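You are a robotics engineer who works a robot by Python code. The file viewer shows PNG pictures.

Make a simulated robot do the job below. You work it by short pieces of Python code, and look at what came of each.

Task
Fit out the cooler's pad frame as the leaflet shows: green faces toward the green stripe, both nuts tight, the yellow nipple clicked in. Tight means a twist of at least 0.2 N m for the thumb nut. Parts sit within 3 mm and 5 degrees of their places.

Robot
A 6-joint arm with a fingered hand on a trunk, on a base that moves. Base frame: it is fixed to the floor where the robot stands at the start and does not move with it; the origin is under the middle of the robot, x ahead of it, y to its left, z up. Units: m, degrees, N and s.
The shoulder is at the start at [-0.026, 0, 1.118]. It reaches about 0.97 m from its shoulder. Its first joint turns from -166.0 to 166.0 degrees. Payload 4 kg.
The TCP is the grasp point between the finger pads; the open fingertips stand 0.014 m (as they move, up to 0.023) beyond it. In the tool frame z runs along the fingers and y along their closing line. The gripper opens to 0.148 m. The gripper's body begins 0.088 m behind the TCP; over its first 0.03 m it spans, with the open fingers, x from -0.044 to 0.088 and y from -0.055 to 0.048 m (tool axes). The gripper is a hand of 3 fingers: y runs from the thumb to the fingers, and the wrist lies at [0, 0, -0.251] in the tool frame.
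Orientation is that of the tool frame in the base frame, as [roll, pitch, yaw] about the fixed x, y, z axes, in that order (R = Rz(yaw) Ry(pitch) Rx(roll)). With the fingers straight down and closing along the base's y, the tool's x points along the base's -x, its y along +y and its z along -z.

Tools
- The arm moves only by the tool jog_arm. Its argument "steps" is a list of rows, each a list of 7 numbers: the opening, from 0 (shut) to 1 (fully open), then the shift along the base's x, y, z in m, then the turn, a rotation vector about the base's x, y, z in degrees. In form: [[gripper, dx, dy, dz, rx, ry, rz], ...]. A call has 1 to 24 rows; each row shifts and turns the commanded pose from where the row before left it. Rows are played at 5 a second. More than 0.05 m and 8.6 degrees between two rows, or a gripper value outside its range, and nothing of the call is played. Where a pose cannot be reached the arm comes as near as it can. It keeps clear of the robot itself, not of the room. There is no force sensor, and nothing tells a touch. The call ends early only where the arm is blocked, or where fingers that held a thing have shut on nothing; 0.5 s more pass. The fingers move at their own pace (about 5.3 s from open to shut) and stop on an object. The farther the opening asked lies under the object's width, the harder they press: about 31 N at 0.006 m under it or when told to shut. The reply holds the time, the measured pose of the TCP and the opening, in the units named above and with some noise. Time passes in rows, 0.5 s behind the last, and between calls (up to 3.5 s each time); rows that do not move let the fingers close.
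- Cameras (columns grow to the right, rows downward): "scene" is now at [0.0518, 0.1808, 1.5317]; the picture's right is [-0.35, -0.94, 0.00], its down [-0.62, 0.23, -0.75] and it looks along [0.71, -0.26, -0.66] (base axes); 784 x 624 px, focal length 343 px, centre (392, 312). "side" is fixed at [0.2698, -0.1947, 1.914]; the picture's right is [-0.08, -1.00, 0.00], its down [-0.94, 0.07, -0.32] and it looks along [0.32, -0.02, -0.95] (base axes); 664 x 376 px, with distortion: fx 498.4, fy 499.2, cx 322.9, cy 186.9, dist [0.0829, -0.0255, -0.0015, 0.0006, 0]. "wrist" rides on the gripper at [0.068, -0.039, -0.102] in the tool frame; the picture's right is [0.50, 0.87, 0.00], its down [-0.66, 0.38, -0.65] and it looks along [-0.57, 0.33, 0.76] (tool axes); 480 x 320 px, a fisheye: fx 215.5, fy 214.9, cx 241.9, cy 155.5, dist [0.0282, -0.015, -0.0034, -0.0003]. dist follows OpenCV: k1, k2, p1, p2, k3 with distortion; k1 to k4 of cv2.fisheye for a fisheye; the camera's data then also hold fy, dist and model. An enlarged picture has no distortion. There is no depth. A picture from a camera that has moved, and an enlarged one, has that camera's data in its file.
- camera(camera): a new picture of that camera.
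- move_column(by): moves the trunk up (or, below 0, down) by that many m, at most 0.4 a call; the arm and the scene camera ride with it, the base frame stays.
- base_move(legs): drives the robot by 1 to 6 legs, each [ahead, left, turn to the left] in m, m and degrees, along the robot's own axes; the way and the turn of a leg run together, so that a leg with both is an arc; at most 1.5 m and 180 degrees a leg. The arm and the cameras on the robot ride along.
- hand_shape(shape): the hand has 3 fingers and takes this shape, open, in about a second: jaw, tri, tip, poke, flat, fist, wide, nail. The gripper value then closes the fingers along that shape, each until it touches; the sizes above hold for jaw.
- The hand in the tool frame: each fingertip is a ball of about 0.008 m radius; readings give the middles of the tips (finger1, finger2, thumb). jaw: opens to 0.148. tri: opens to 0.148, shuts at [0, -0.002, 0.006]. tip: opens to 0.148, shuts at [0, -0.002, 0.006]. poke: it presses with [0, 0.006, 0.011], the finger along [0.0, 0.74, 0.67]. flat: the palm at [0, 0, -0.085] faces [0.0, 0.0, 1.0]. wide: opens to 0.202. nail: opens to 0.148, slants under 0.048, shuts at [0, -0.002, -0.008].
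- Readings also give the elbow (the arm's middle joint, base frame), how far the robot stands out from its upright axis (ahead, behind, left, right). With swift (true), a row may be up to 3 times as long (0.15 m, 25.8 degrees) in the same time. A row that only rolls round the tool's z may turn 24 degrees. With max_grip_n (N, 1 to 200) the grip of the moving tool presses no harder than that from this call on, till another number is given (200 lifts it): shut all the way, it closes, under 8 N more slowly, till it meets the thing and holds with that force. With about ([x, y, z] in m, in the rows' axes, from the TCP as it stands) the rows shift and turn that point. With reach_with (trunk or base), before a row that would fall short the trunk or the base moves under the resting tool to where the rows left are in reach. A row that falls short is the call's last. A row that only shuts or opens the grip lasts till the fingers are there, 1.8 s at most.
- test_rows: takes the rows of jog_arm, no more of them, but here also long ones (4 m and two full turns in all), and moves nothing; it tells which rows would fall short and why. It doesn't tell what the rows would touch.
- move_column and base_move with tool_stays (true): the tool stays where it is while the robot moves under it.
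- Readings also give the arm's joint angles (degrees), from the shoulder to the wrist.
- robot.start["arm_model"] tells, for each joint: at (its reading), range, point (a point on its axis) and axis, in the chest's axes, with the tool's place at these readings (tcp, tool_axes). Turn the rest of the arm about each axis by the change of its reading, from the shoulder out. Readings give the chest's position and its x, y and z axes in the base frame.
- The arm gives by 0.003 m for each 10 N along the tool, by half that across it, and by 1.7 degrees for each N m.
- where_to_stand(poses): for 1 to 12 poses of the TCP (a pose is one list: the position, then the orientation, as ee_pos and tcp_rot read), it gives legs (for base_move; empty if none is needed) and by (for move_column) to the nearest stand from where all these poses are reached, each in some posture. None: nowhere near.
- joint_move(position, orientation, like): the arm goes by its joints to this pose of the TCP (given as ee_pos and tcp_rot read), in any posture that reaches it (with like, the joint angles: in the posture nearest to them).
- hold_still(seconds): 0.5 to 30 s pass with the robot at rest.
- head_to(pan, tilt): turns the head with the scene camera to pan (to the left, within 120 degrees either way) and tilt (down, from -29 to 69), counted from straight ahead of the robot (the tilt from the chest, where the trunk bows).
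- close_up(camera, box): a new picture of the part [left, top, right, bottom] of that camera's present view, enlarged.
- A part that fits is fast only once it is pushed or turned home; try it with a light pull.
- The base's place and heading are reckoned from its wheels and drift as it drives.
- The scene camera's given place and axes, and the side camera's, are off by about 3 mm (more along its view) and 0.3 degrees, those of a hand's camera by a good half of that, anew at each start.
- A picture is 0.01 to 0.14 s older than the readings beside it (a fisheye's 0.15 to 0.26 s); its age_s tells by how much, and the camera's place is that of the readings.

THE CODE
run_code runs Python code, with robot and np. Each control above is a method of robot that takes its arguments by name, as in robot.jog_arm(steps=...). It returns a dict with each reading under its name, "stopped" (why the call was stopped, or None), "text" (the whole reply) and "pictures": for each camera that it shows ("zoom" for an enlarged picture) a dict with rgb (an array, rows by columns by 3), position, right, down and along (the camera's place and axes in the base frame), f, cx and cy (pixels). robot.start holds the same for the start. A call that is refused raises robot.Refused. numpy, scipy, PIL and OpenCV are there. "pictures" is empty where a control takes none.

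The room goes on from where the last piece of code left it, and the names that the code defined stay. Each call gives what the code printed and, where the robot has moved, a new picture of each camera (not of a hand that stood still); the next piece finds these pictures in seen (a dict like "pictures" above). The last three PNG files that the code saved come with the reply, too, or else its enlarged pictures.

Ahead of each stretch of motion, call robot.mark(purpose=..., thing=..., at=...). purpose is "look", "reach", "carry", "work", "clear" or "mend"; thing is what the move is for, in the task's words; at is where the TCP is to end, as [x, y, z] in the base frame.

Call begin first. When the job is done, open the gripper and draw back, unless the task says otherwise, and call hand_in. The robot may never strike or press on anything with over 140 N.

Request:
begin()

```text
The code runs in /workdir/runs/start0.
time: 0.0
ee_pos: [0.3349, -0.086, 1.1226]
tcp_rot: [180.0, -0.1, 180.0]
grip_width: 0.1481
shape: jaw
fingertips: [[0.0712, 0.0407, 0.0061], [-0.0714, 0.0411, 0.0058], [0.0003, -0.0828, 0.0058]]
joint angles: [14.7, -6.8, 0.0, 115.2, 2.2, 63.9, -105.6]
elbow: [0.0198, 0.0011, 1.492]
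trunk travel left (down, up): [-0.269, 0.048]
robot x, y, heading: [0.0013, -0.0002, -0.1]
stands out: [0.418, 0.282, 0.358, 0.26]
chest position: [-0.056, -0.0008, 1.1222]
chest axes: [[0.9903, 0.0, -0.1387], [0.0, 1.0, 0.0], [0.1387, 0.0, 0.9903]]
head pan, tilt: [-20.3, 41.0]
at 0 s; pictures: scene, wrist, side
```

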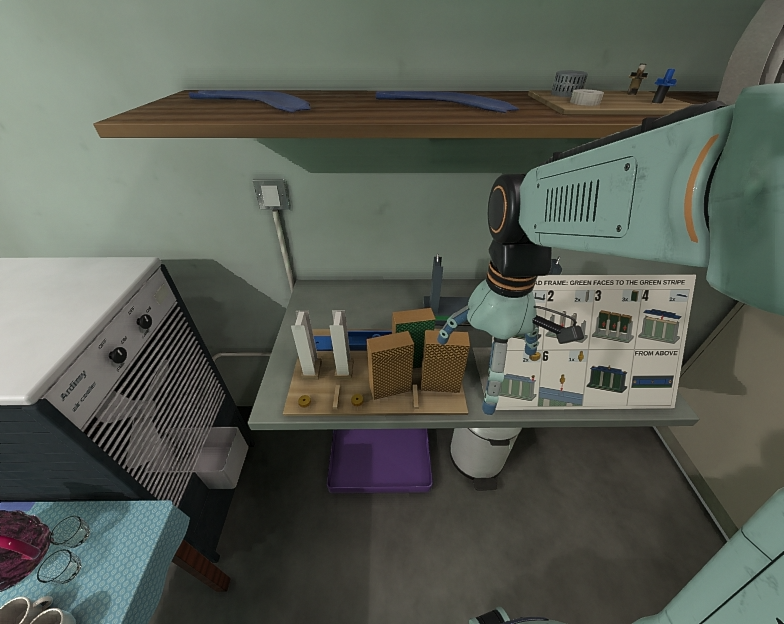

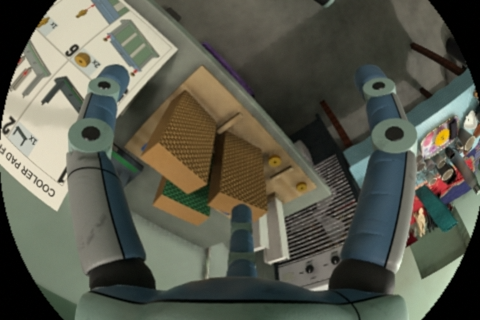

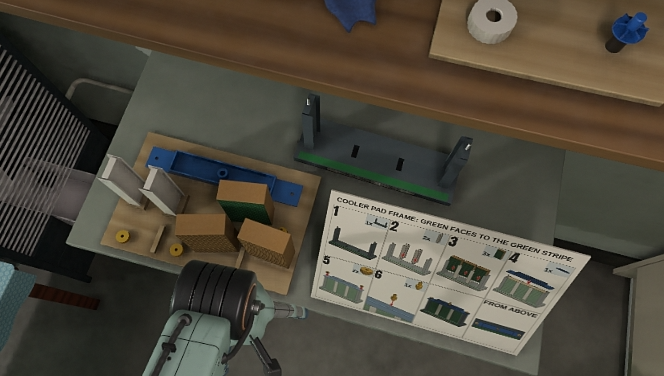

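```python
from PIL import Image
import json
def zoom(cam, box, name=None):
    r = robot.close_up(camera=cam, box=box)
    p = r['pictures']['zoom']
    if name: Image.fromarray(p['rgb']).save(name)
    return p
z1=zoom('side',[305,180,600,365],'z1.png')
z2=zoom('side',[85,120,335,305],'z2.png')
z3=zoom('side',[280,80,490,220],'z3.png')
print({k:(v if k!='rgb' else v.shape) for k,v in z1.items()})
print(robot.start.keys()); print(robot.start['arm_model'])
```

```text
{'position': array([ 0.2698, -0.1947,  1.914 ]), 'right': array([-0.0752, -0.9972,  0.    ]), 'down': array([-0.9439,  0.0712, -0.3225]), 'along': array([ 0.3216, -0.0242, -0.9466]), 'f': 1024.7, 'cx': 71.9, 'cy': 14.0, 'age_s': 0.031, 'rgb': (377, 664, 3)}
dict_keys(['stopped', 'text', 'time', 'ee_pos', 'tcp_rot', 'grip_width', 'shape', 'fingertips', 'joint angles', 'elbow', 'trunk travel left (down, up)', 'robot x, y, heading', 'stands out', 'chest position', 'chest axes', 'head pan, tilt', 'pictures', 'arm_model'])
{'at': [14.7, -6.81, 0.0, 115.22, 2.25, 63.88, -105.55], 'range': [[-164.0, 164.0], [-84.0, 118.0], [0.0, 0.0], [2.0, 147.0], [-164.0, 164.0], [-115.0, 115.0], [-172.0, 172.0]], 'point': [[0.03, 0.0, -0.1675], [0.03, 0.0, 0.0], [0.0171, 0.0034, 0.1115], [0.0236, 0.0017, 0.3763], [0.1367, -0.028, 0.3774], [0.3524, -0.0846, 0.3032], [0.3621, -0.0846, 0.2339]], 'axis': [[0.0, 0.0, -1.0], [0.2538, 0.9673, 0.0], [0.0, 0.0, 0.0], [0.2538, 0.9673, 0.0], [0.9178, -0.2408, -0.3158], [0.2656, 0.9634, 0.0372], [0.1389, -0.0001, -0.9903]], 'slides': [False, False, False, False, False, False, False], 'tcp': [0.3872, -0.0846, 0.0549], 'tool_axes': [[-0.9903, 0.0001, -0.1389], [0.0001, 1.0, -0.0001], [0.1389, -0.0001, -0.9903]]}
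at 0 s; pictures: z1.png, z2.png, z3.png
```

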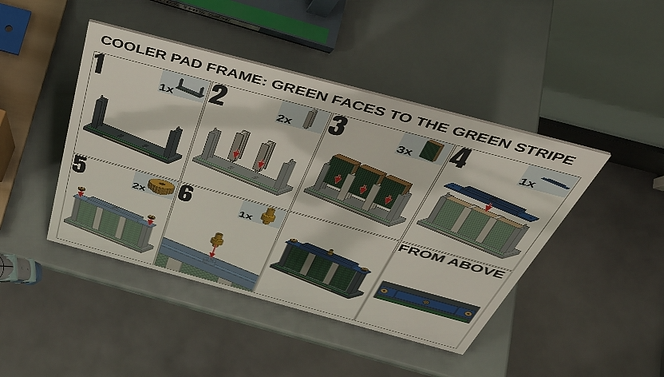

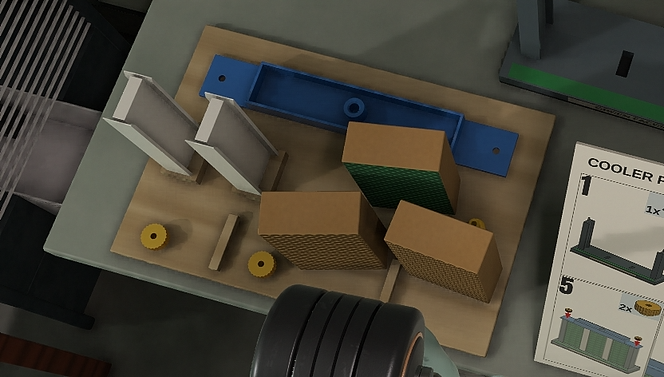

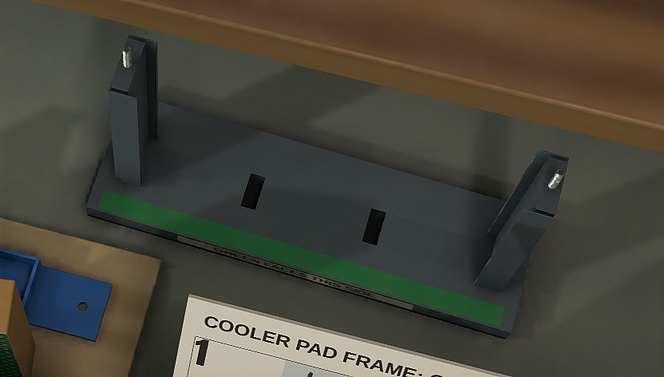

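```python
z1=zoom('side',[315,195,445,275],'z1.png')
z2=zoom('side',[430,225,585,315],'z2.png')
z3=zoom('side',[308,250,438,330],'z3.png')
```

```text
at 0 s; pictures: z1.png, z2.png, z3.png
```

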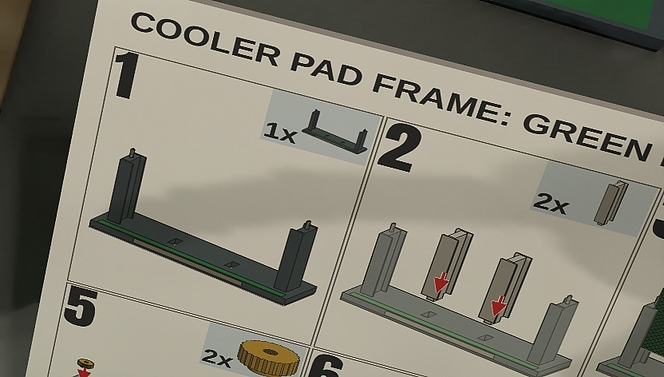

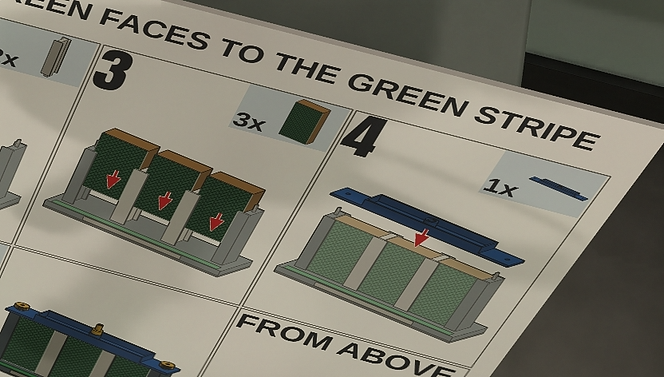

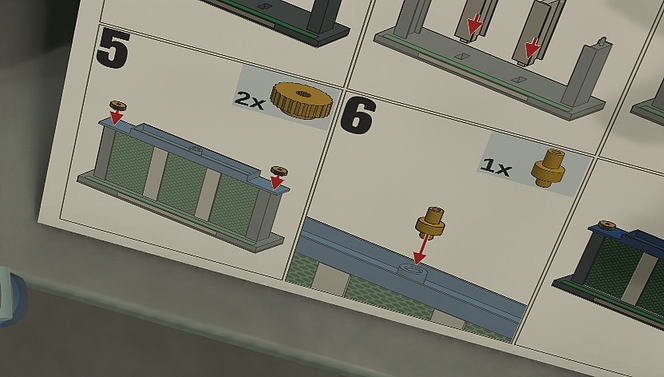

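```python
z1=zoom('side',[410,280,550,360],'z1.png')
z2=zoom('scene',[275,290,405,420],'z2.png')
z3=zoom('scene',[355,290,485,420],'z3.png')
```

```text
at 0 s; pictures: z1.png, z2.png, z3.png
```

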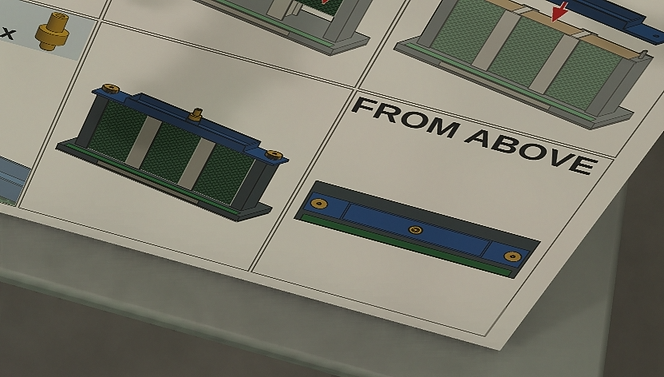

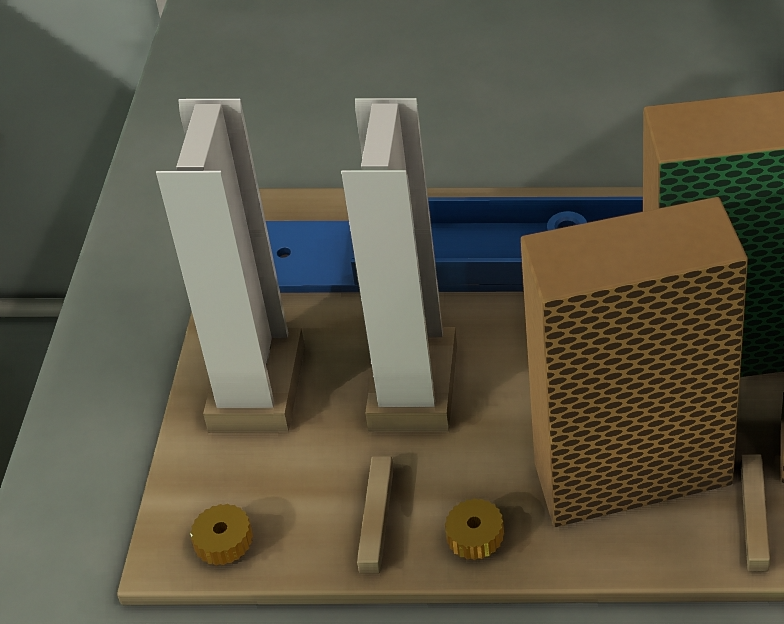

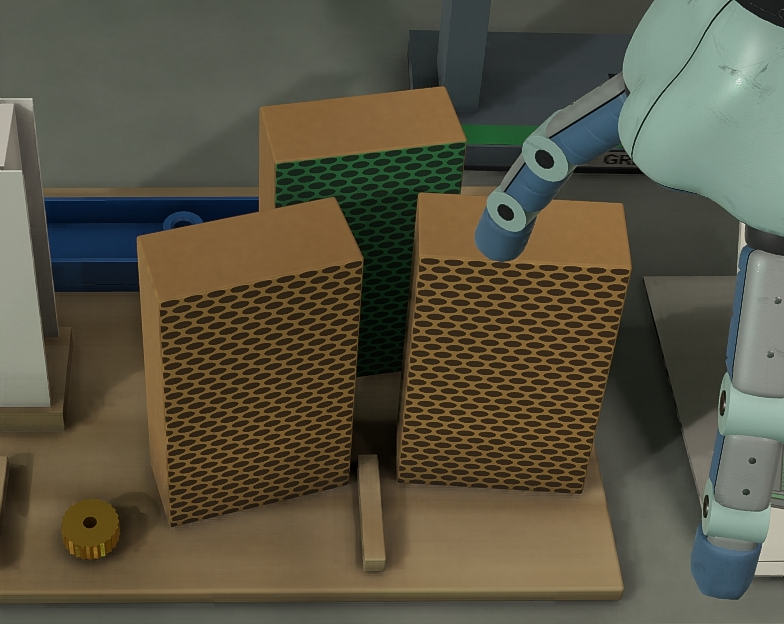

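```python
import cv2
from scipy.spatial.transform import Rotation as Rot
from scipy.optimize import least_squares
np.set_printoptions(precision=4, suppress=True, linewidth=150)
def camR(p): 
    R=np.array([p['right'],p['down'],p['along']],float).T
    U,S,Vt=np.linalg.svd(R); return U@Vt
def ray(p,u,v):
    R=camR(p)
    fy=p.get('fy',p['f']) or p['f']
    if p.get('dist') is not None:
        K=np.array([[p['f'],0,p['cx']],[0,fy,p['cy']],[0,0,1.]])
        pts=np.array([[[u,v]]],float)
        if 'fish' in str(p.get('model')):
            x,y=cv2.fisheye.undistortPoints(pts,K,np.array(p['dist'],float))[0,0]
        else:
            x,y=cv2.undistortPoints(pts,K,np.array(p['dist'],float))[0,0]
    else:
        x=(u-p['cx'])/p['f']; y=(v-p['cy'])/fy
    d=R@np.array([x,y,1.]); return np.array(p['position'],float), d/np.linalg.norm(d)
def proj(p,P):
    R=camR(p); P=np.atleast_2d(np.array(P,float)); c=(P-np.array(p['position']))@R
    fy=p.get('fy',p['f']) or p['f']
    if p.get('dist') is not None:
        K=np.array([[p['f'],0,p['cx']],[0,fy,p['cy']],[0,0,1.]])
        if 'fish' in str(p.get('model')):
            uv,_=cv2.fisheye.projectPoints(c.reshape(-1,1,3),np.zeros(3),np.zeros(3),K,np.array(p['dist'],float))
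        else:
            uv,_=cv2.projectPoints(c.reshape(-1,1,3),np.zeros(3),np.zeros(3),K,np.array(p['dist'],float))
        return uv.reshape(-1,2)
    return np.c_[p['cx']+p['f']*c[:,0]/c[:,2], p['cy']+fy*c[:,1]/c[:,2]]
def onz(p,u,v,z):
    o,d=ray(p,u,v); return o+d*(z-o[2])/d[2]
def tri(*obs):
    A=np.zeros((3,3));b=np.zeros(3); rs=[ray(*o) for o in obs]
    for o,d in rs:
        M=np.eye(3)-np.outer(d,d);A+=M;b+=M@o
    P=np.linalg.solve(A,b)
    return P,[round(float(np.linalg.norm(np.cross(P-o,d)))*1000,1) for o,d in rs]
for k,p in robot.start['pictures'].items(): print(k,{a:(b if a!='rgb' else b.shape) for a,b in p.items()})
sA=zoom('side',[92,140,212,215],'z1.png')
cA=zoom('scene',[280,300,380,380],'z2.png')
sB=zoom('side',[92,205,212,280],'z3.png')
for p in (sA,cA,sB): print({a:(b if a!='rgb' else b.shape) for a,b in p.items()})
```

```text
scene {'position': array([0.0518, 0.1808, 1.5317]), 'right': array([-0.3463, -0.9381,  0.    ]), 'down': array([-0.616 ,  0.2274, -0.7542]), 'along': array([ 0.7075, -0.2612, -0.6567]), 'f': 342.6, 'cx': 392.0, 'cy': 312.0, 'age_s': 0.022, 'rgb': (624, 784, 3)}
wrist {'position': array([ 0.2675, -0.1234,  1.2257]), 'right': array([-0.5011,  0.8655, -0.0003]), 'down': array([0.6551, 0.3795, 0.6532]), 'along': array([ 0.5655,  0.3271, -0.7572]), 'f': 215.5, 'cx': 241.9, 'cy': 155.5, 'fy': 214.9, 'dist': array([ 0.0282, -0.015 , -0.0034, -0.0003]), 'model': 'fisheye', 'age_s': 0.187, 'rgb': (320, 480, 3)}
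side {'position': array([ 0.2698, -0.1947,  1.914 ]), 'right': array([-0.0752, -0.9972,  0.    ]), 'down': array([-0.9439,  0.0712, -0.3225]), 'along': array([ 0.3216, -0.0242, -0.9466]), 'f': 498.4, 'cx': 322.9, 'cy': 186.9, 'fy': 499.2, 'dist': array([ 0.0829, -0.0255, -0.0015,  0.0006,  0.    ]), 'model': 'radial', 'age_s': 0.031, 'rgb': (376, 664, 3)}
{'position': array([ 0.2698, -0.1947,  1.914 ]), 'right': array([-0.0752, -0.9972,  0.    ]), 'down': array([-0.9439,  0.0712, -0.3225]), 'along': array([ 0.3216, -0.0242, -0.9466]), 'f': 2519.9, 'cx': 1185.9, 'cy': 235.1, 'age_s': 0.031, 'rgb': (377, 664, 3)}
{'position': array([0.0518, 0.1808, 1.5317]), 'right': array([-0.3463, -0.9381,  0.    ]), 'down': array([-0.616 ,  0.2274, -0.7542]), 'along': array([ 0.7075, -0.2612, -0.6567]), 'f': 2672.6, 'cx': 875.6, 'cy': 93.6, 'age_s': 0.022, 'rgb': (624, 784, 3)}
{'position': array([ 0.2698, -0.1947,  1.914 ]), 'right': array([-0.0752, -0.9972,  0.    ]), 'down': array([-0.9439,  0.0712, -0.3225]), 'along': array([ 0.3216, -0.0242, -0.9466]), 'f': 2519.9, 'cx': 1185.7, 'cy': -91.0, 'age_s': 0.031, 'rgb': (377, 664, 3)}
at 0 s; pictures: z1.png, z2.png, z3.png
```

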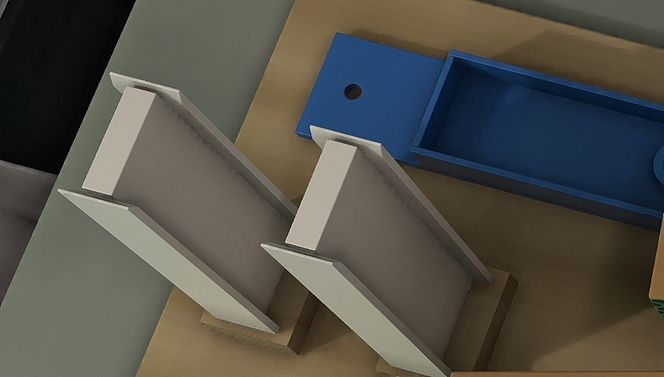

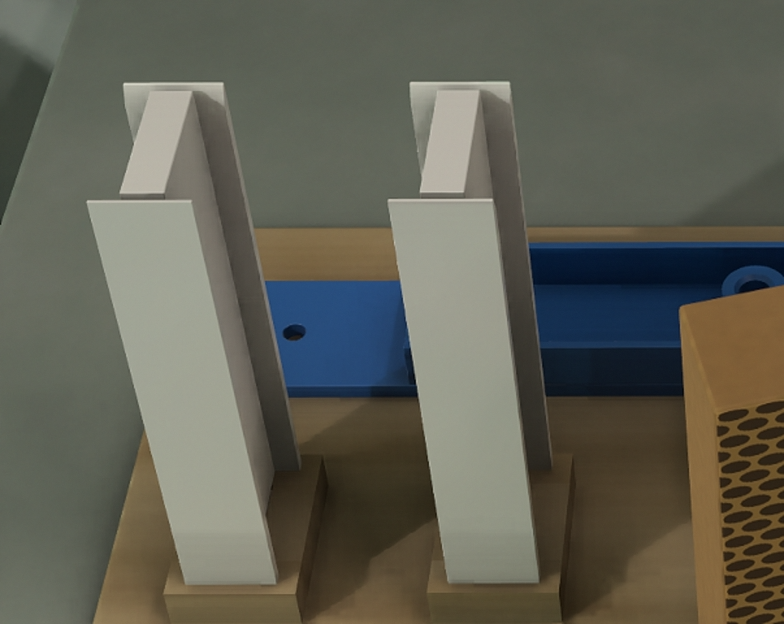

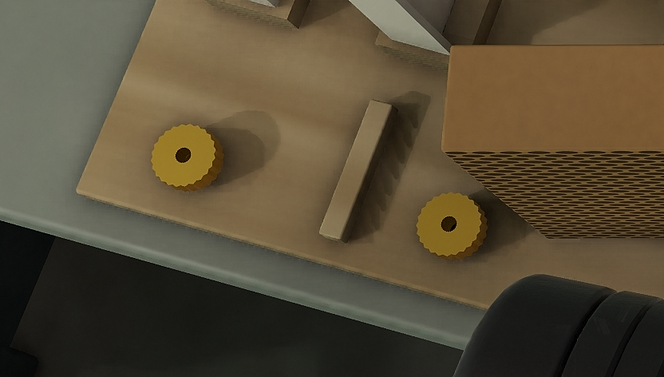

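```python
pts={
'd1 web FL':((82,188),(121,193)),'d1 web FR':((112,195),(165,193)),'d1 web BL':((126,86),(150,91)),'d1 web BR':((156,94),(192,91)),
'd1 fl FL':((58,190),(87,201)),'d1 fl FR':((129,207),(191,201)),'d1 fl BL':((110,72),(124,83)),'d1 fl BR':((179,90),(223,83)),
'd2 web FL':((286,242),(420,192)),'d2 web FR':((316,250),(464,192)),'d2 web BL':((328,139),(438,90)),'d2 web BR':((357,147),(480,90)),
'd2 fl FL':((261,244),(388,200)),'d2 fl FR':((333,262),(493,199)),'d2 fl BL':((311,125),(410,82)),'d2 fl BR':((381,143),(510,82)),
'd1 bot FR':((277,333),(276,584)),'d2 bot BR':((492,280),(552,469)),
'blk1 FL':((201,319),(165,594)),'blk2 BR':((511,272),(573,455)),'hole':((353,91),(294,331)),'tr corner':((296,131),(None,None))}
for k,(a,b) in pts.items():
    if b[0] is None: continue
    print(k,*tri((sA,*a),(cA,*b)))
cB=zoom('scene',[278,365,378,425],'z1.png')
sC=zoom('side',[170,175,300,275],'z2.png')
cC=zoom('scene',[360,300,480,410],'z3.png')
```

```text
d1 web FL [0.6172 0.1893 1.0366] [0.3, 0.3]
d1 web FR [0.6138 0.1782 1.0361] [0.3, 0.3]
d1 web BL [0.657  0.1755 1.0365] [0.3, 0.3]
d1 web BR [0.6531 0.1643 1.0363] [0.4, 0.4]
d1 fl FL [0.6172 0.1983 1.0365] [0.5, 0.5]
d1 fl FR [0.6089 0.172  1.0353] [0.4, 0.4]
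d1 fl BL [0.6632 0.1819 1.0364] [0.3, 0.3]
d1 fl BR [0.654  0.1556 1.0361] [0.2, 0.2]
d2 web FL [0.5905 0.1133 1.0358] [0.2, 0.2]
d2 web FR [0.5866 0.1022 1.0357] [0.2, 0.2]
d2 web BL [0.63   0.0991 1.0361] [0.1, 0.1]
d2 web BR [0.6258 0.0881 1.0362] [0.0, 0.0]
d2 fl FL [0.5903 0.1223 1.036 ] [0.1, 0.1]
d2 fl FR [0.5813 0.0956 1.0357] [0.0, 0.0]
d2 fl BL [0.6362 0.1057 1.036 ] [0.2, 0.2]
d2 fl BR [0.6268 0.0793 1.0358] [0.1, 0.1]
d1 bot FR [0.609  0.173  0.8722] [0.4, 0.4]
d2 bot BR [0.6261 0.0807 0.8712] [0.1, 0.1]
blk1 FL [0.618  0.2062 0.8713] [0.2, 0.2]
blk2 BR [0.6292 0.0726 0.8713] [0.0, 0.0]
hole [0.723  0.1465 0.8642] [0.4, 0.4]
at 0 s; pictures: z1.png, z2.png, z3.png
```

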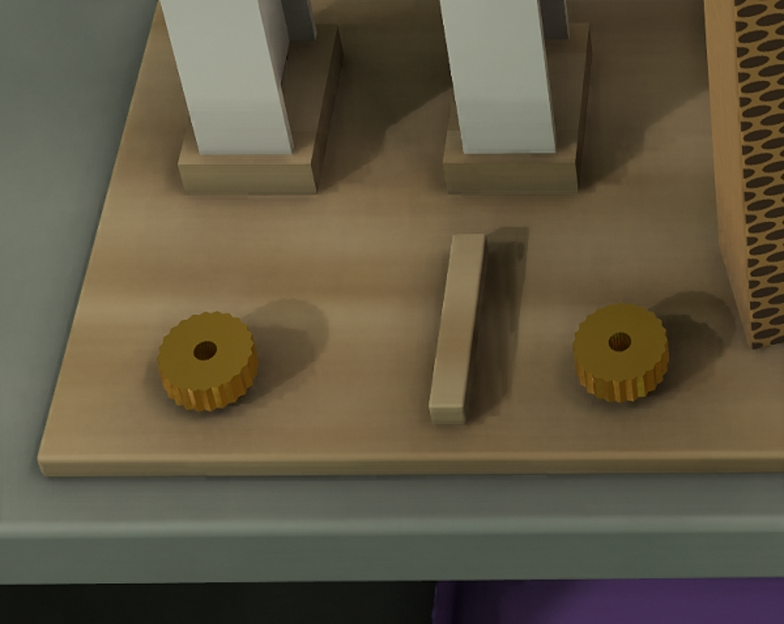

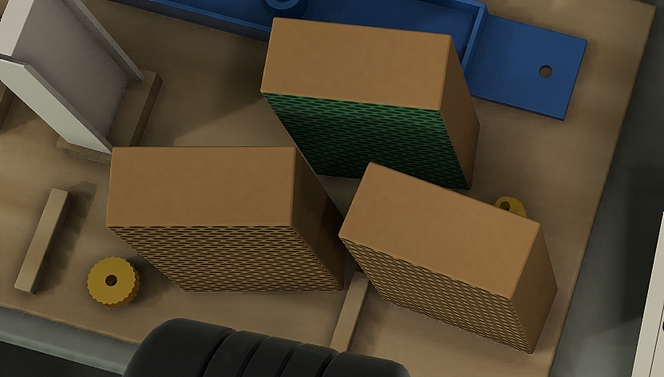

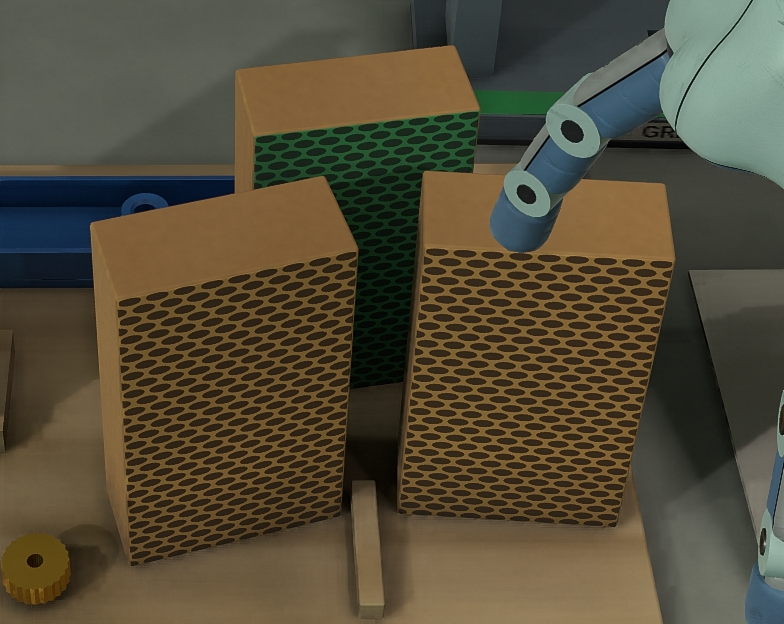

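```python
pts={
'A FL':((107,226),(117,300)),'A FR':((292,227),(358,250)),'A BL':((112,147),(90,222)),'A BR':((296,147),(325,176)),
'A botFL':((187,291),(131,566)),'A botFR':((343,291),(341,517)),
'B FL':((339,237),(421,248)),'B FR':((511,299),(675,261)),'B BL':((370,162),(423,171)),'B BR':((541,223),(665,183)),
'B botFR':((532,354),(616,527)),
'C FL':((261,93),(253,136)),'C FR':((441,110),(480,110)),'C BL':((274,17),(235,69)),'C BR':((450,34),(454,45)),
}
PT={}
for k,(a,b) in pts.items():
    PT[k],e=tri((sC,*a),(cC,*b)); print(k,PT[k],e)
print('nut1',*tri((sB,183,155),(cB,205,350)))
print('nut2',*tri((sB,448.5,224),(cB,619,341)))
print('tray corner',*tri((sB,77,191),(cB,39,459)))
print('bar',*tri((sB,320,233),(cB,429,407)),*tri((sB,392,104),(cB,485,234)))
sD=zoom('side',[285,85,395,190],'z1.png')
sE=zoom('side',[380,115,490,215],'z2.png')
cD=zoom('scene',[405,245,485,325],'z3.png')
```

```text
A FL [0.5015 0.0585 1.0188] [0.1, 0.1]
A FR [ 0.4944 -0.0311  1.0186] [0.2, 0.2]
A BL [0.541  0.0564 1.0196] [0.1, 0.1]
A BR [ 0.5342 -0.034   1.0191] [0.3, 0.3]
A botFL [0.5024 0.0585 0.8569] [0.5, 0.5]
A botFR [ 0.495  -0.0305  0.8578] [0.3, 0.3]
B FL [ 0.4881 -0.0535  1.0176] [0.4, 0.4]
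B FR [ 0.4505 -0.136   1.0184] [0.5, 0.5]
B BL [ 0.524  -0.07    1.0188] [0.1, 0.1]
B BR [ 0.4866 -0.1524  1.0191] [0.5, 0.5]
B botFR [ 0.451  -0.1356  0.8578] [0.5, 0.5]
C FL [ 0.5638 -0.0166  1.0191] [0.2, 0.2]
C FR [ 0.5483 -0.1057  1.018 ] [0.1, 0.1]
C BL [ 0.6034 -0.0236  1.0191] [0.0, 0.0]
C BR [ 0.5872 -0.1122  1.0189] [0.6, 0.6]
nut1 [0.5461 0.2096 0.873 ] [0.4, 0.4]
nut2 [0.5079 0.097  0.8731] [0.2, 0.2]
tray corner [0.5383 0.2607 0.8561] [0.6, 0.6]
bar [0.5099 0.153  0.8661] [0.4, 0.4] [0.5634 0.1238 0.8666] [0.1, 0.1]
at 0 s; pictures: z1.png, z2.png, z3.png
```

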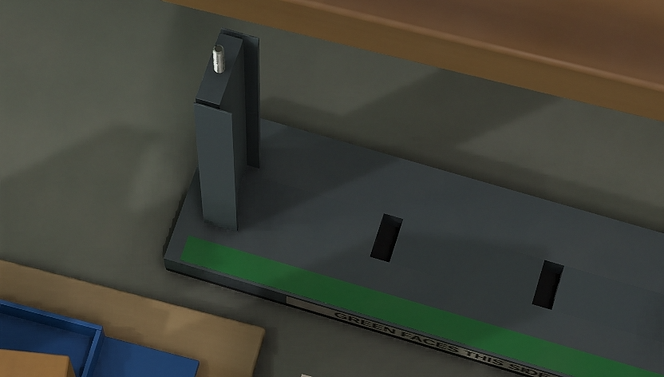

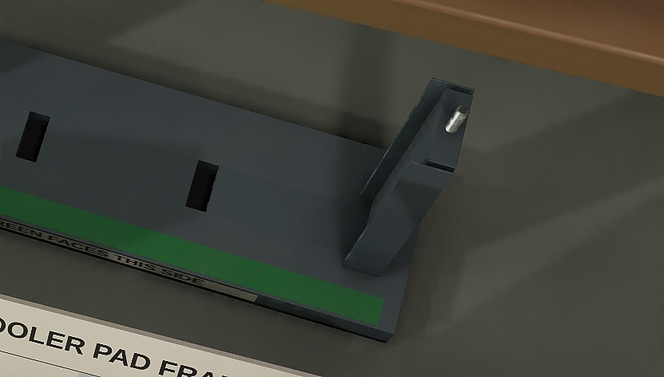

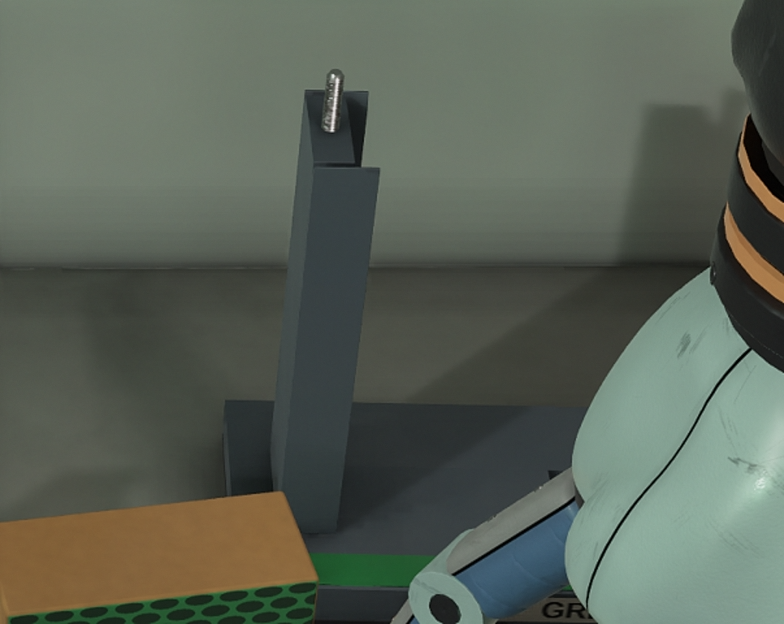

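```python
print('stud L base',*tri((sD,219,69),(cD,331,128)))
print('stud L top',*tri((sD,218,47),(cD,336,73)))
print('post L flange FR',*tri((sD,232,113),(cD,380,168)))
print('post L flange FL',*tri((sD,195,103),(cD,314,167)))
print('post L flange BR',*tri((sD,259,37),(cD,368,91)))
print('post L bottom FR',*tri((sD,237,231),(cD,337,532)))
S=robot.start['pictures']
sc,sd=S['scene'],S['side']
# shelf front-top edge: planes from both views
def plane(p,a,b):
    o,d1=ray(p,*a);_,d2=ray(p,*b);n=np.cross(d1,d2);return o,n/np.linalg.norm(n)
def onplane(p,uv,pl):
    o,d=ray(p,*uv);t=(pl[0]-o)@pl[1]/(d@pl[1]);return o+t*d
pl=plane(sc,(95,124),(640,124))
for uv in [(0,0),(330,77),(660,155)]: print('shelf top edge',onplane(sd,uv,pl))
pl=plane(sc,(100,138),(590,138))
for uv in [(0,11),(330,94),(660,173)]: print('shelf bot edge',onplane(sd,uv,pl))
print('leaflet TR',*tri((sd,590,255),(sc,695,275)))
print('leaflet BR',*tri((sd,517,355),(sc,675,408)))
print('leaflet BL',*tri((sd,310,295),(sc,494,409)))
def enh(p,name,g=0.6,s=2,box=None):
    im=p['rgb'].astype(float)/255
    if box: im=im[box[1]:box[3],box[0]:box[2]]
    im=(np.clip(im,0,1)**g*255).astype(np.uint8)
    Image.fromarray(cv2.resize(im,None,fx=s,fy=s,interpolation=cv2.INTER_CUBIC)).save(name)
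sF=zoom('side',[325,125,436,188]); enh(sF,'z1.png')
sG=zoom('side',[265,90,376,153]); enh(sG,'z2.png')
sH=zoom('side',[400,130,511,193]); enh(sH,'z3.png')
```

```text
stud L base [ 0.7425 -0.2025  1.0319] [0.6, 0.6]
stud L top [ 0.7443 -0.2029  1.0528] [1.0, 1.0]
post L flange FR [ 0.7157 -0.2078  1.031 ] [0.6, 0.6]
post L flange FL [ 0.7238 -0.1877  1.0306] [0.1, 0.1]
post L flange BR [ 0.7611 -0.2259  1.0308] [0.7, 0.7]
post L bottom FR [ 0.7154 -0.2076  0.8682] [0.6, 0.6]
shelf top edge [0.7125 0.1636 1.3954]
shelf top edge [ 0.5839 -0.2268  1.3922]
shelf top edge [ 0.4558 -0.5788  1.3918]
shelf bot edge [0.7134 0.1759 1.3751]
shelf bot edge [ 0.5718 -0.2261  1.3735]
shelf bot edge [ 0.4412 -0.5866  1.3729]
leaflet TR [ 0.3942 -0.6306  1.1127] [2.0, 2.0]
leaflet BR [ 0.2485 -0.5806  0.8512] [1.9, 1.9]
leaflet BL [ 0.3877 -0.181   0.8641] [6.9, 6.9]
at 0 s; pictures: z1.png, z2.png, z3.png
```

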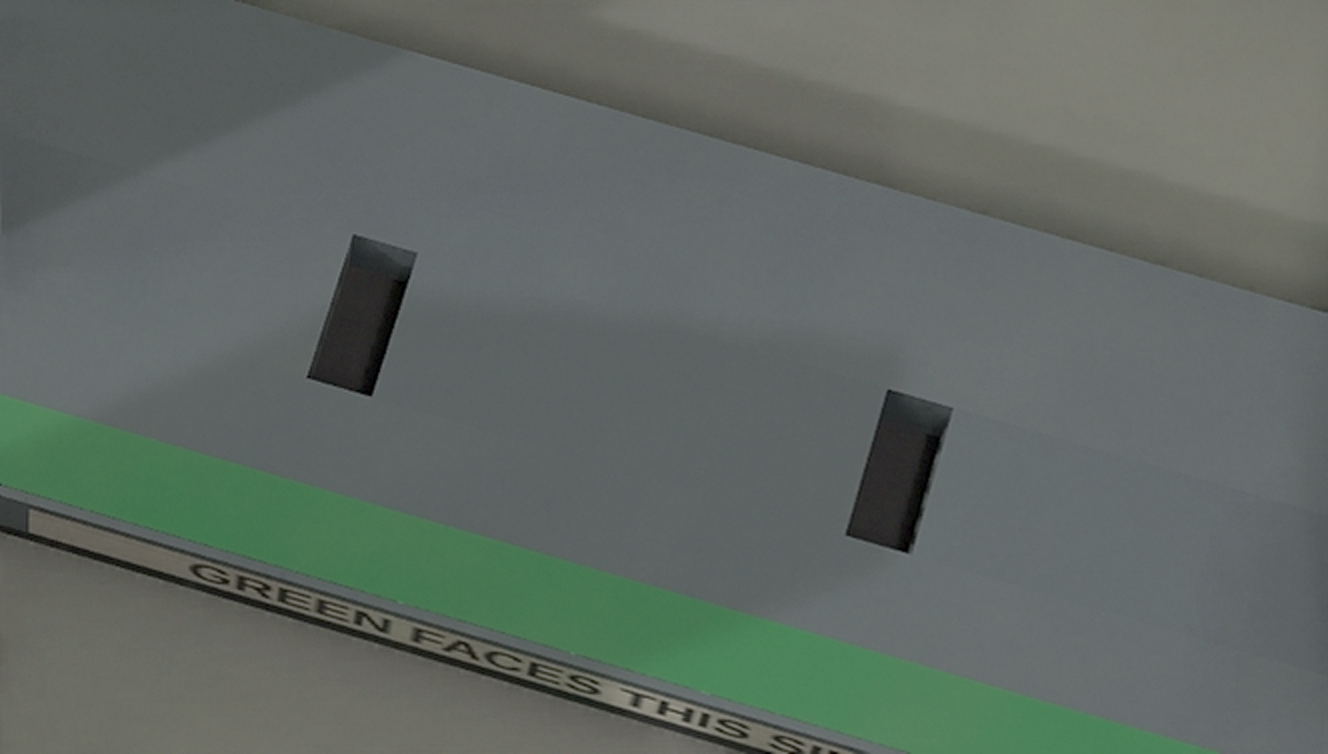

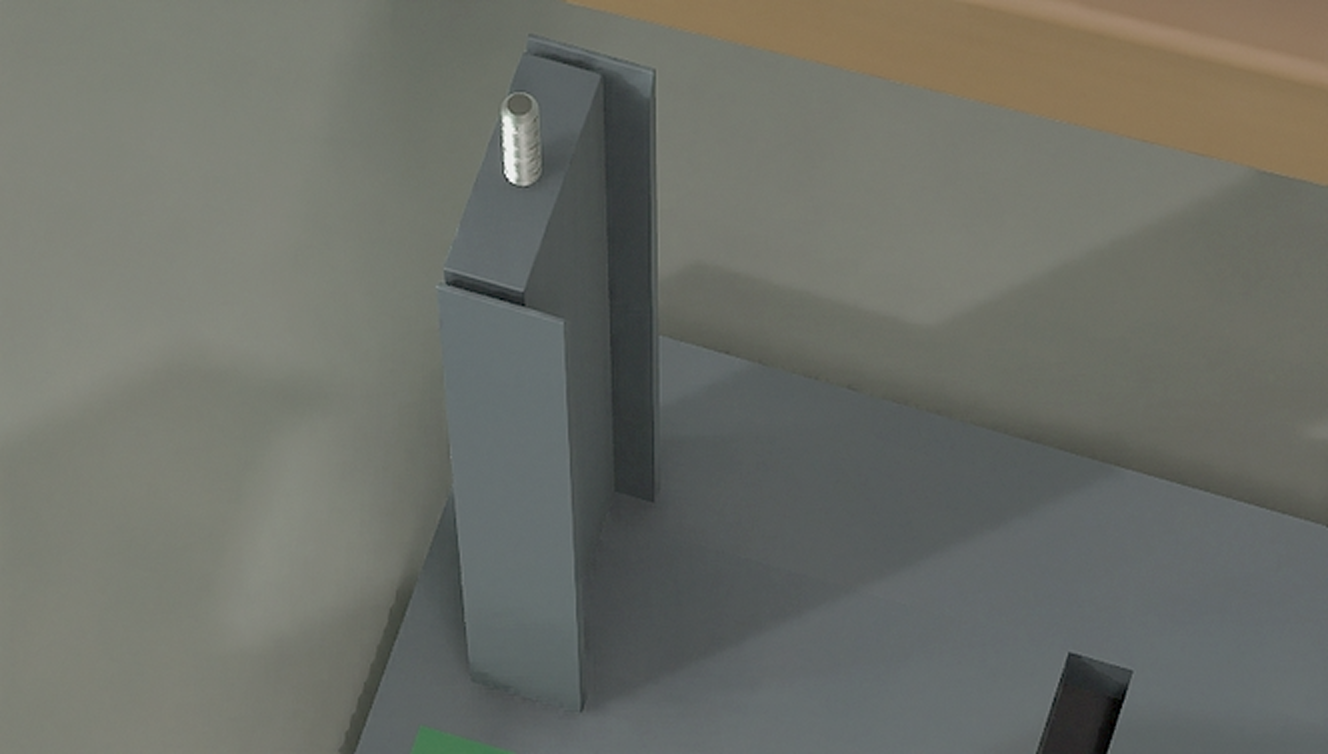

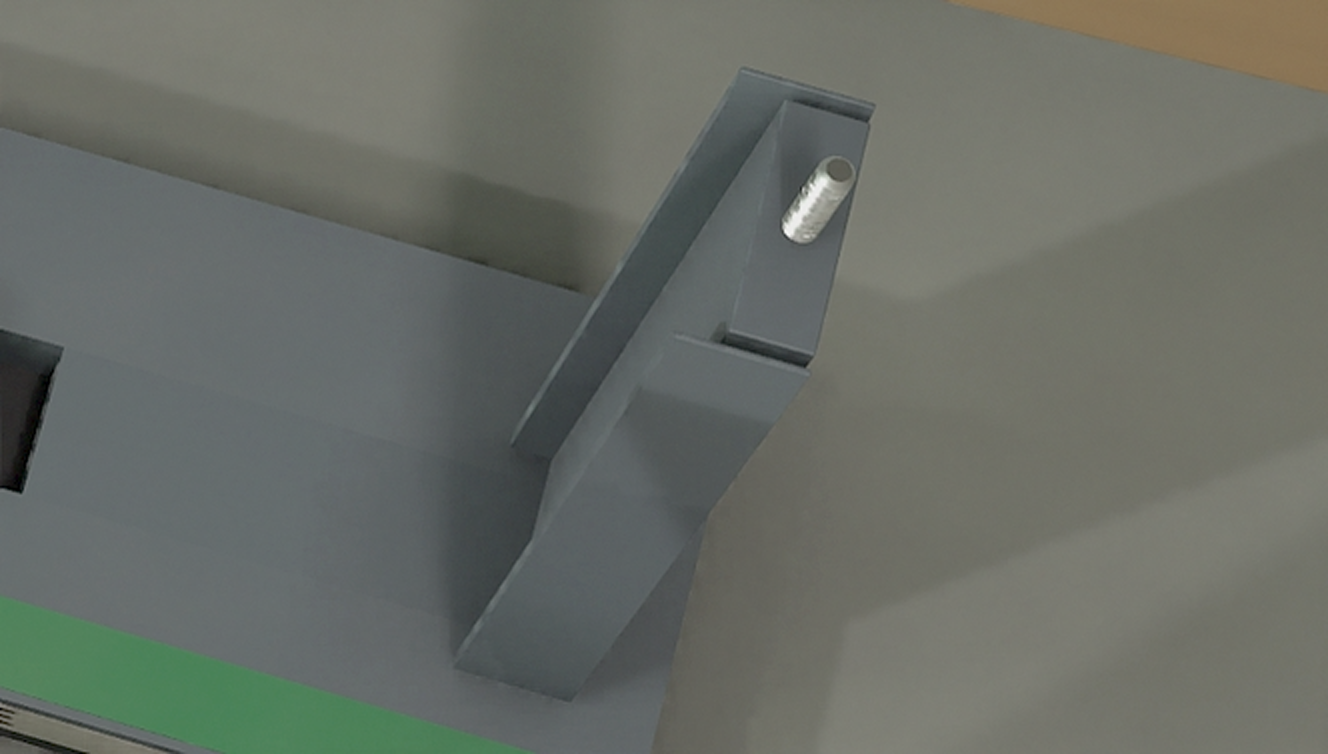

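```python
cW=zoom('scene',[470,120,690,300],'z1.png')
cH=zoom('scene',[420,260,620,420],'z2.png')
sW=zoom('side',[130,250,330,376]); enh(sW,'z3.png',0.7,1.5)
```

```text
at 0 s; pictures: z1.png, z2.png, z3.png
```

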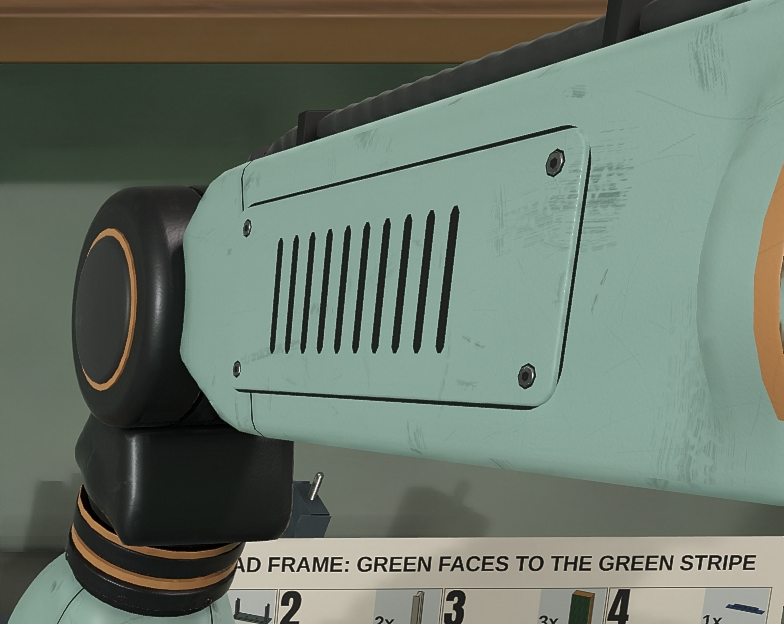

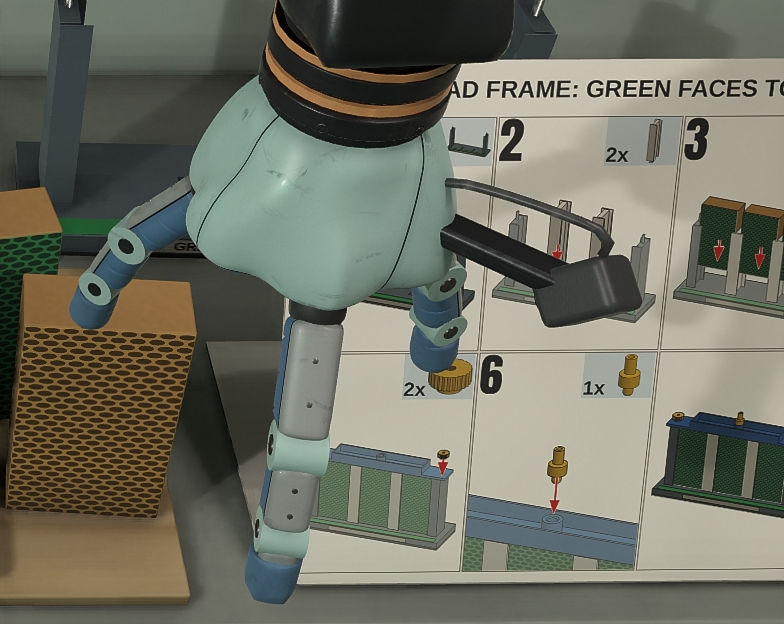

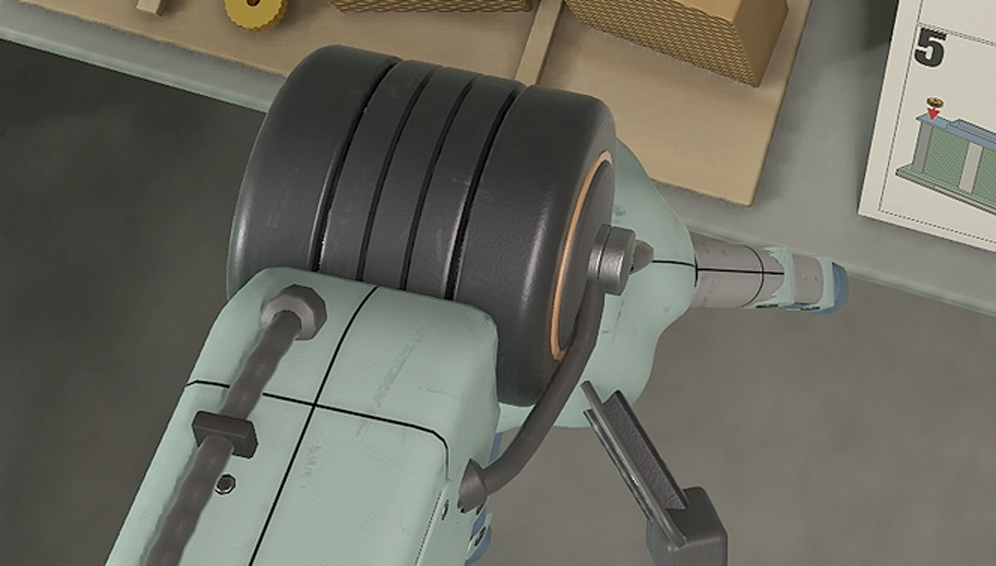

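```python
cS=zoom('scene',[470,60,600,160],'z1.png')
sS=zoom('side',[400,0,620,160]); enh(sS,'z2.png',0.7,2)
cS2=zoom('scene',[80,70,210,170],'z3.png')
```

```text
at 0 s; pictures: z1.png, z2.png, z3.png
```

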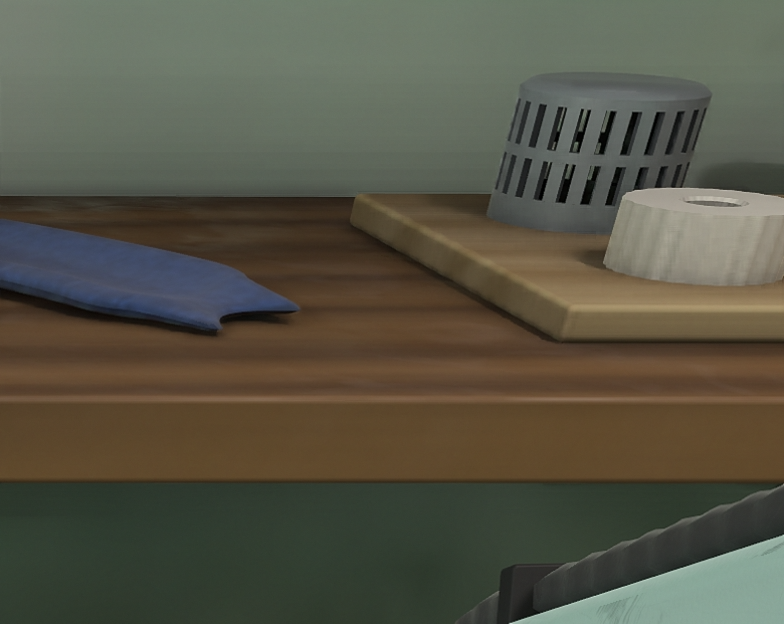

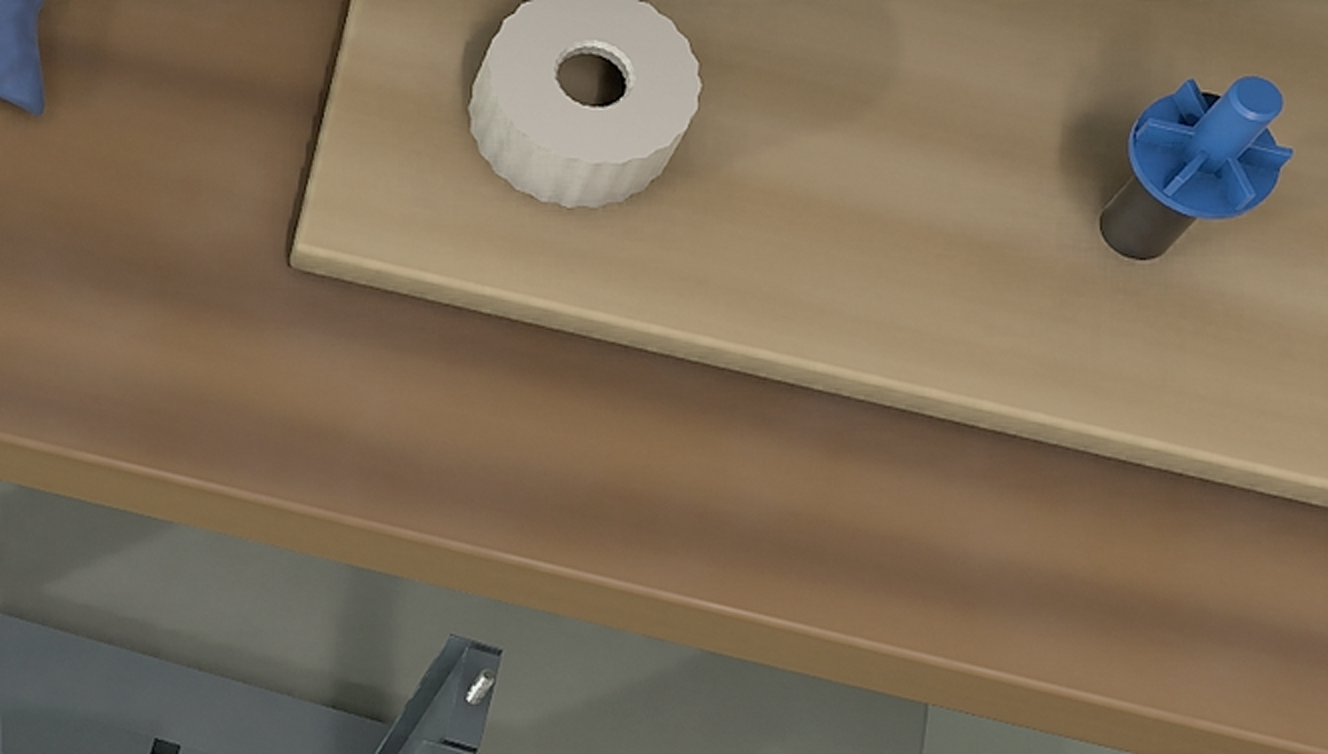

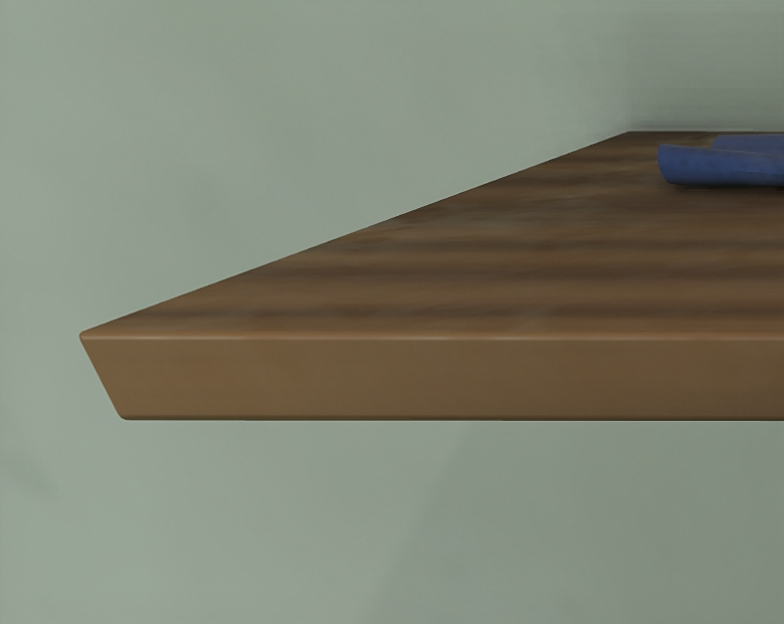

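```python
TH=np.radians(-20.2)
RT=Rot.from_euler('z',TH).as_matrix()   # table axes (n,l,z) -> base
def T(P): return np.array(P,float)@RT
def B(P): return np.array(P,float)@RT.T
pl=plane(cS,(0,399),(784,399))
for uv in [(0,219),(330,300),(660,376)]: P=onplane(sS,uv,pl);print('shelf top edge',P,T(P))
pl=plane(cS,(0,482),(784,482))
for uv in [(0,240),(230,297),(463,351)]: P=onplane(sS,uv,pl);print('shelf bot edge',P,T(P))
P,e=tri((sS,146,133),(cS,558,340));print('tray corner on shelf',P,T(P),e)
P,e=tri((sS,298,36.5),(cS,714,202));print('white nut',P,T(P),e)
print('left end',T(onz(cS2,80,335,1.394)),T(onz(cS2,627,131,1.394)))
P,e=tri((sH,419,85.5),(cW,321,475));print('stud R top',P,T(P),e)
print('stud L top',T(onz(sG,259.5,52,1.0535)),' R',T(onz(sH,419,85.5,1.0535)))
for nm,uvs in dict(slotL=[(307,377),(372,396),(417,253),(353,234)],slotR=[(846,535),(913,553),(953,408),(888,390)]).items():
    Q=np.array([T(onz(sF,u/2,v/2,0.868)) for u,v in uvs]);print(nm,Q,Q.mean(0))
for nm,p,uvs in [('postL top',sG,[(444,267),(525,290),(602,74),(526,53),(437,285),(566,321),(656,68),(528,34)]),('postR top',sH,[(730,330),(815,354),(870,123),(786,100),(674,335),(809,372),(876,105),(741,68)])]:
    Q=np.array([T(onz(p,u/2,v/2,1.0315)) for u,v in uvs]);print(nm,Q)
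print('postL bot',[T(onz(sG,u/2,v/2,.868)) for u,v in [(469,680),(582,711),(656,501),(614,491)]])
print('postR bot',[T(onz(sH,u/2,v/2,.868)) for u,v in [(453,666),(571,700),(510,446)]])
print('leaflet',T([0.3942,-0.6306,1.1127]),T(onz(sd,331,190,1.1127)),T([0.2485,-0.5806,0.8512]))
for k in PT: print(k,T(PT[k]))
W=np.array([0.3349,-0.086,1.1226+0.251]); ax=np.array([0.268,0.963,0]);
def dline(p,u,v):
    o,d=ray(p,u,v);n=np.cross(d,ax);n/=np.linalg.norm(n);return (o-W)@n
print('wrist r',dline(cW,150,186),dline(cW,130,428))
```

```text
shelf top edge [ 0.5567 -0.2676  1.394 ] [ 0.6148 -0.059   1.394 ]
shelf top edge [ 0.5011 -0.4217  1.3938] [ 0.6159 -0.2227  1.3938]
shelf top edge [ 0.4508 -0.5697  1.3929] [ 0.6198 -0.3791  1.3929]
shelf bot edge [ 0.5562 -0.2693  1.3731] [ 0.615  -0.0607  1.3731]
shelf bot edge [ 0.5157 -0.3811  1.3729] [ 0.6156 -0.1795  1.3729]
shelf bot edge [ 0.4783 -0.4913  1.3722] [ 0.6186 -0.2959  1.3722]
tray corner on shelf [ 0.5987 -0.3464  1.3953] [ 0.6815 -0.1184  1.3953] [0.5, 0.5]
white nut [ 0.6302 -0.4217  1.4222] [ 0.7371 -0.1781  1.4222] [1.1, 1.1]
left end [0.6199 0.682  1.394 ] [0.9536 0.6841 1.394 ]
stud R top [ 0.6254 -0.4981  1.0505] [ 0.7589 -0.2515  1.0505] [1.4, 1.4]
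stud L top [0.7679 0.067  1.0535]  R [ 0.7582 -0.2499  1.0535]
slotL [[ 0.7499 -0.0322  0.868 ]
 [ 0.7495 -0.045   0.868 ]
 [ 0.7802 -0.0458  0.868 ]
 [ 0.7807 -0.0331  0.868 ]] [ 0.7651 -0.039   0.868 ]
slotR [[ 0.7467 -0.1374  0.868 ]
 [ 0.7466 -0.1502  0.868 ]
 [ 0.7771 -0.1509  0.868 ]
 [ 0.7773 -0.1383  0.868 ]] [ 0.7619 -0.1442  0.868 ]
postL top [[0.7471 0.0744 1.0315]
 [0.7467 0.0604 1.0315]
 [0.7885 0.0594 1.0315]
 [0.7888 0.0726 1.0315]
 [0.7436 0.0745 1.0315]
 [0.7431 0.0523 1.0315]
 [0.792  0.051  1.0315]
 [0.7923 0.0733 1.0315]]
postR top [[ 0.7375 -0.2425  1.0315]
 [ 0.7372 -0.2562  1.0315]
 [ 0.7791 -0.2574  1.0315]
 [ 0.7794 -0.2436  1.0315]
 [ 0.7343 -0.2341  1.0315]
 [ 0.7339 -0.2559  1.0315]
 [ 0.7825 -0.2577  1.0315]
 [ 0.783  -0.2356  1.0315]]
postL bot [array([0.7437, 0.0751, 0.868 ]), array([0.7434, 0.0527, 0.868 ]), array([0.7893, 0.0512, 0.868 ]), array([0.7891, 0.0596, 0.868 ])]
postR bot [array([ 0.7348, -0.2342,  0.868 ]), array([ 0.7343, -0.2565,  0.868 ]), array([ 0.7805, -0.2356,  0.868 ])]
leaflet [ 0.5877 -0.4557  1.1127] [ 0.5814 -0.0295  1.1127] [ 0.4337 -0.4591  0.8512]
A FL [0.4505 0.2281 1.0188]
A FR [0.4747 0.1416 1.0186]
A BL [0.4882 0.2398 1.0196]
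A BR [0.5131 0.1526 1.0191]
A botFL [0.4513 0.2284 0.8569]
A botFR [0.475  0.1423 0.8578]
B FL [0.4765 0.1183 1.0176]
B FR [0.4698 0.028  1.0184]
B BL [0.5159 0.1152 1.0188]
B BR [0.5093 0.025  1.0191]
B botFR [0.4701 0.0285 0.8578]
C FL [0.5348 0.1791 1.0191]
C FR [0.5511 0.0901 1.018 ]
C BL [0.5744 0.1862 1.0191]
C BR [0.5898 0.0975 1.0189]
wrist r 0.03328866539907622 -0.03909587417564863
at 0 s; pictures: none, as the robot has not moved
```

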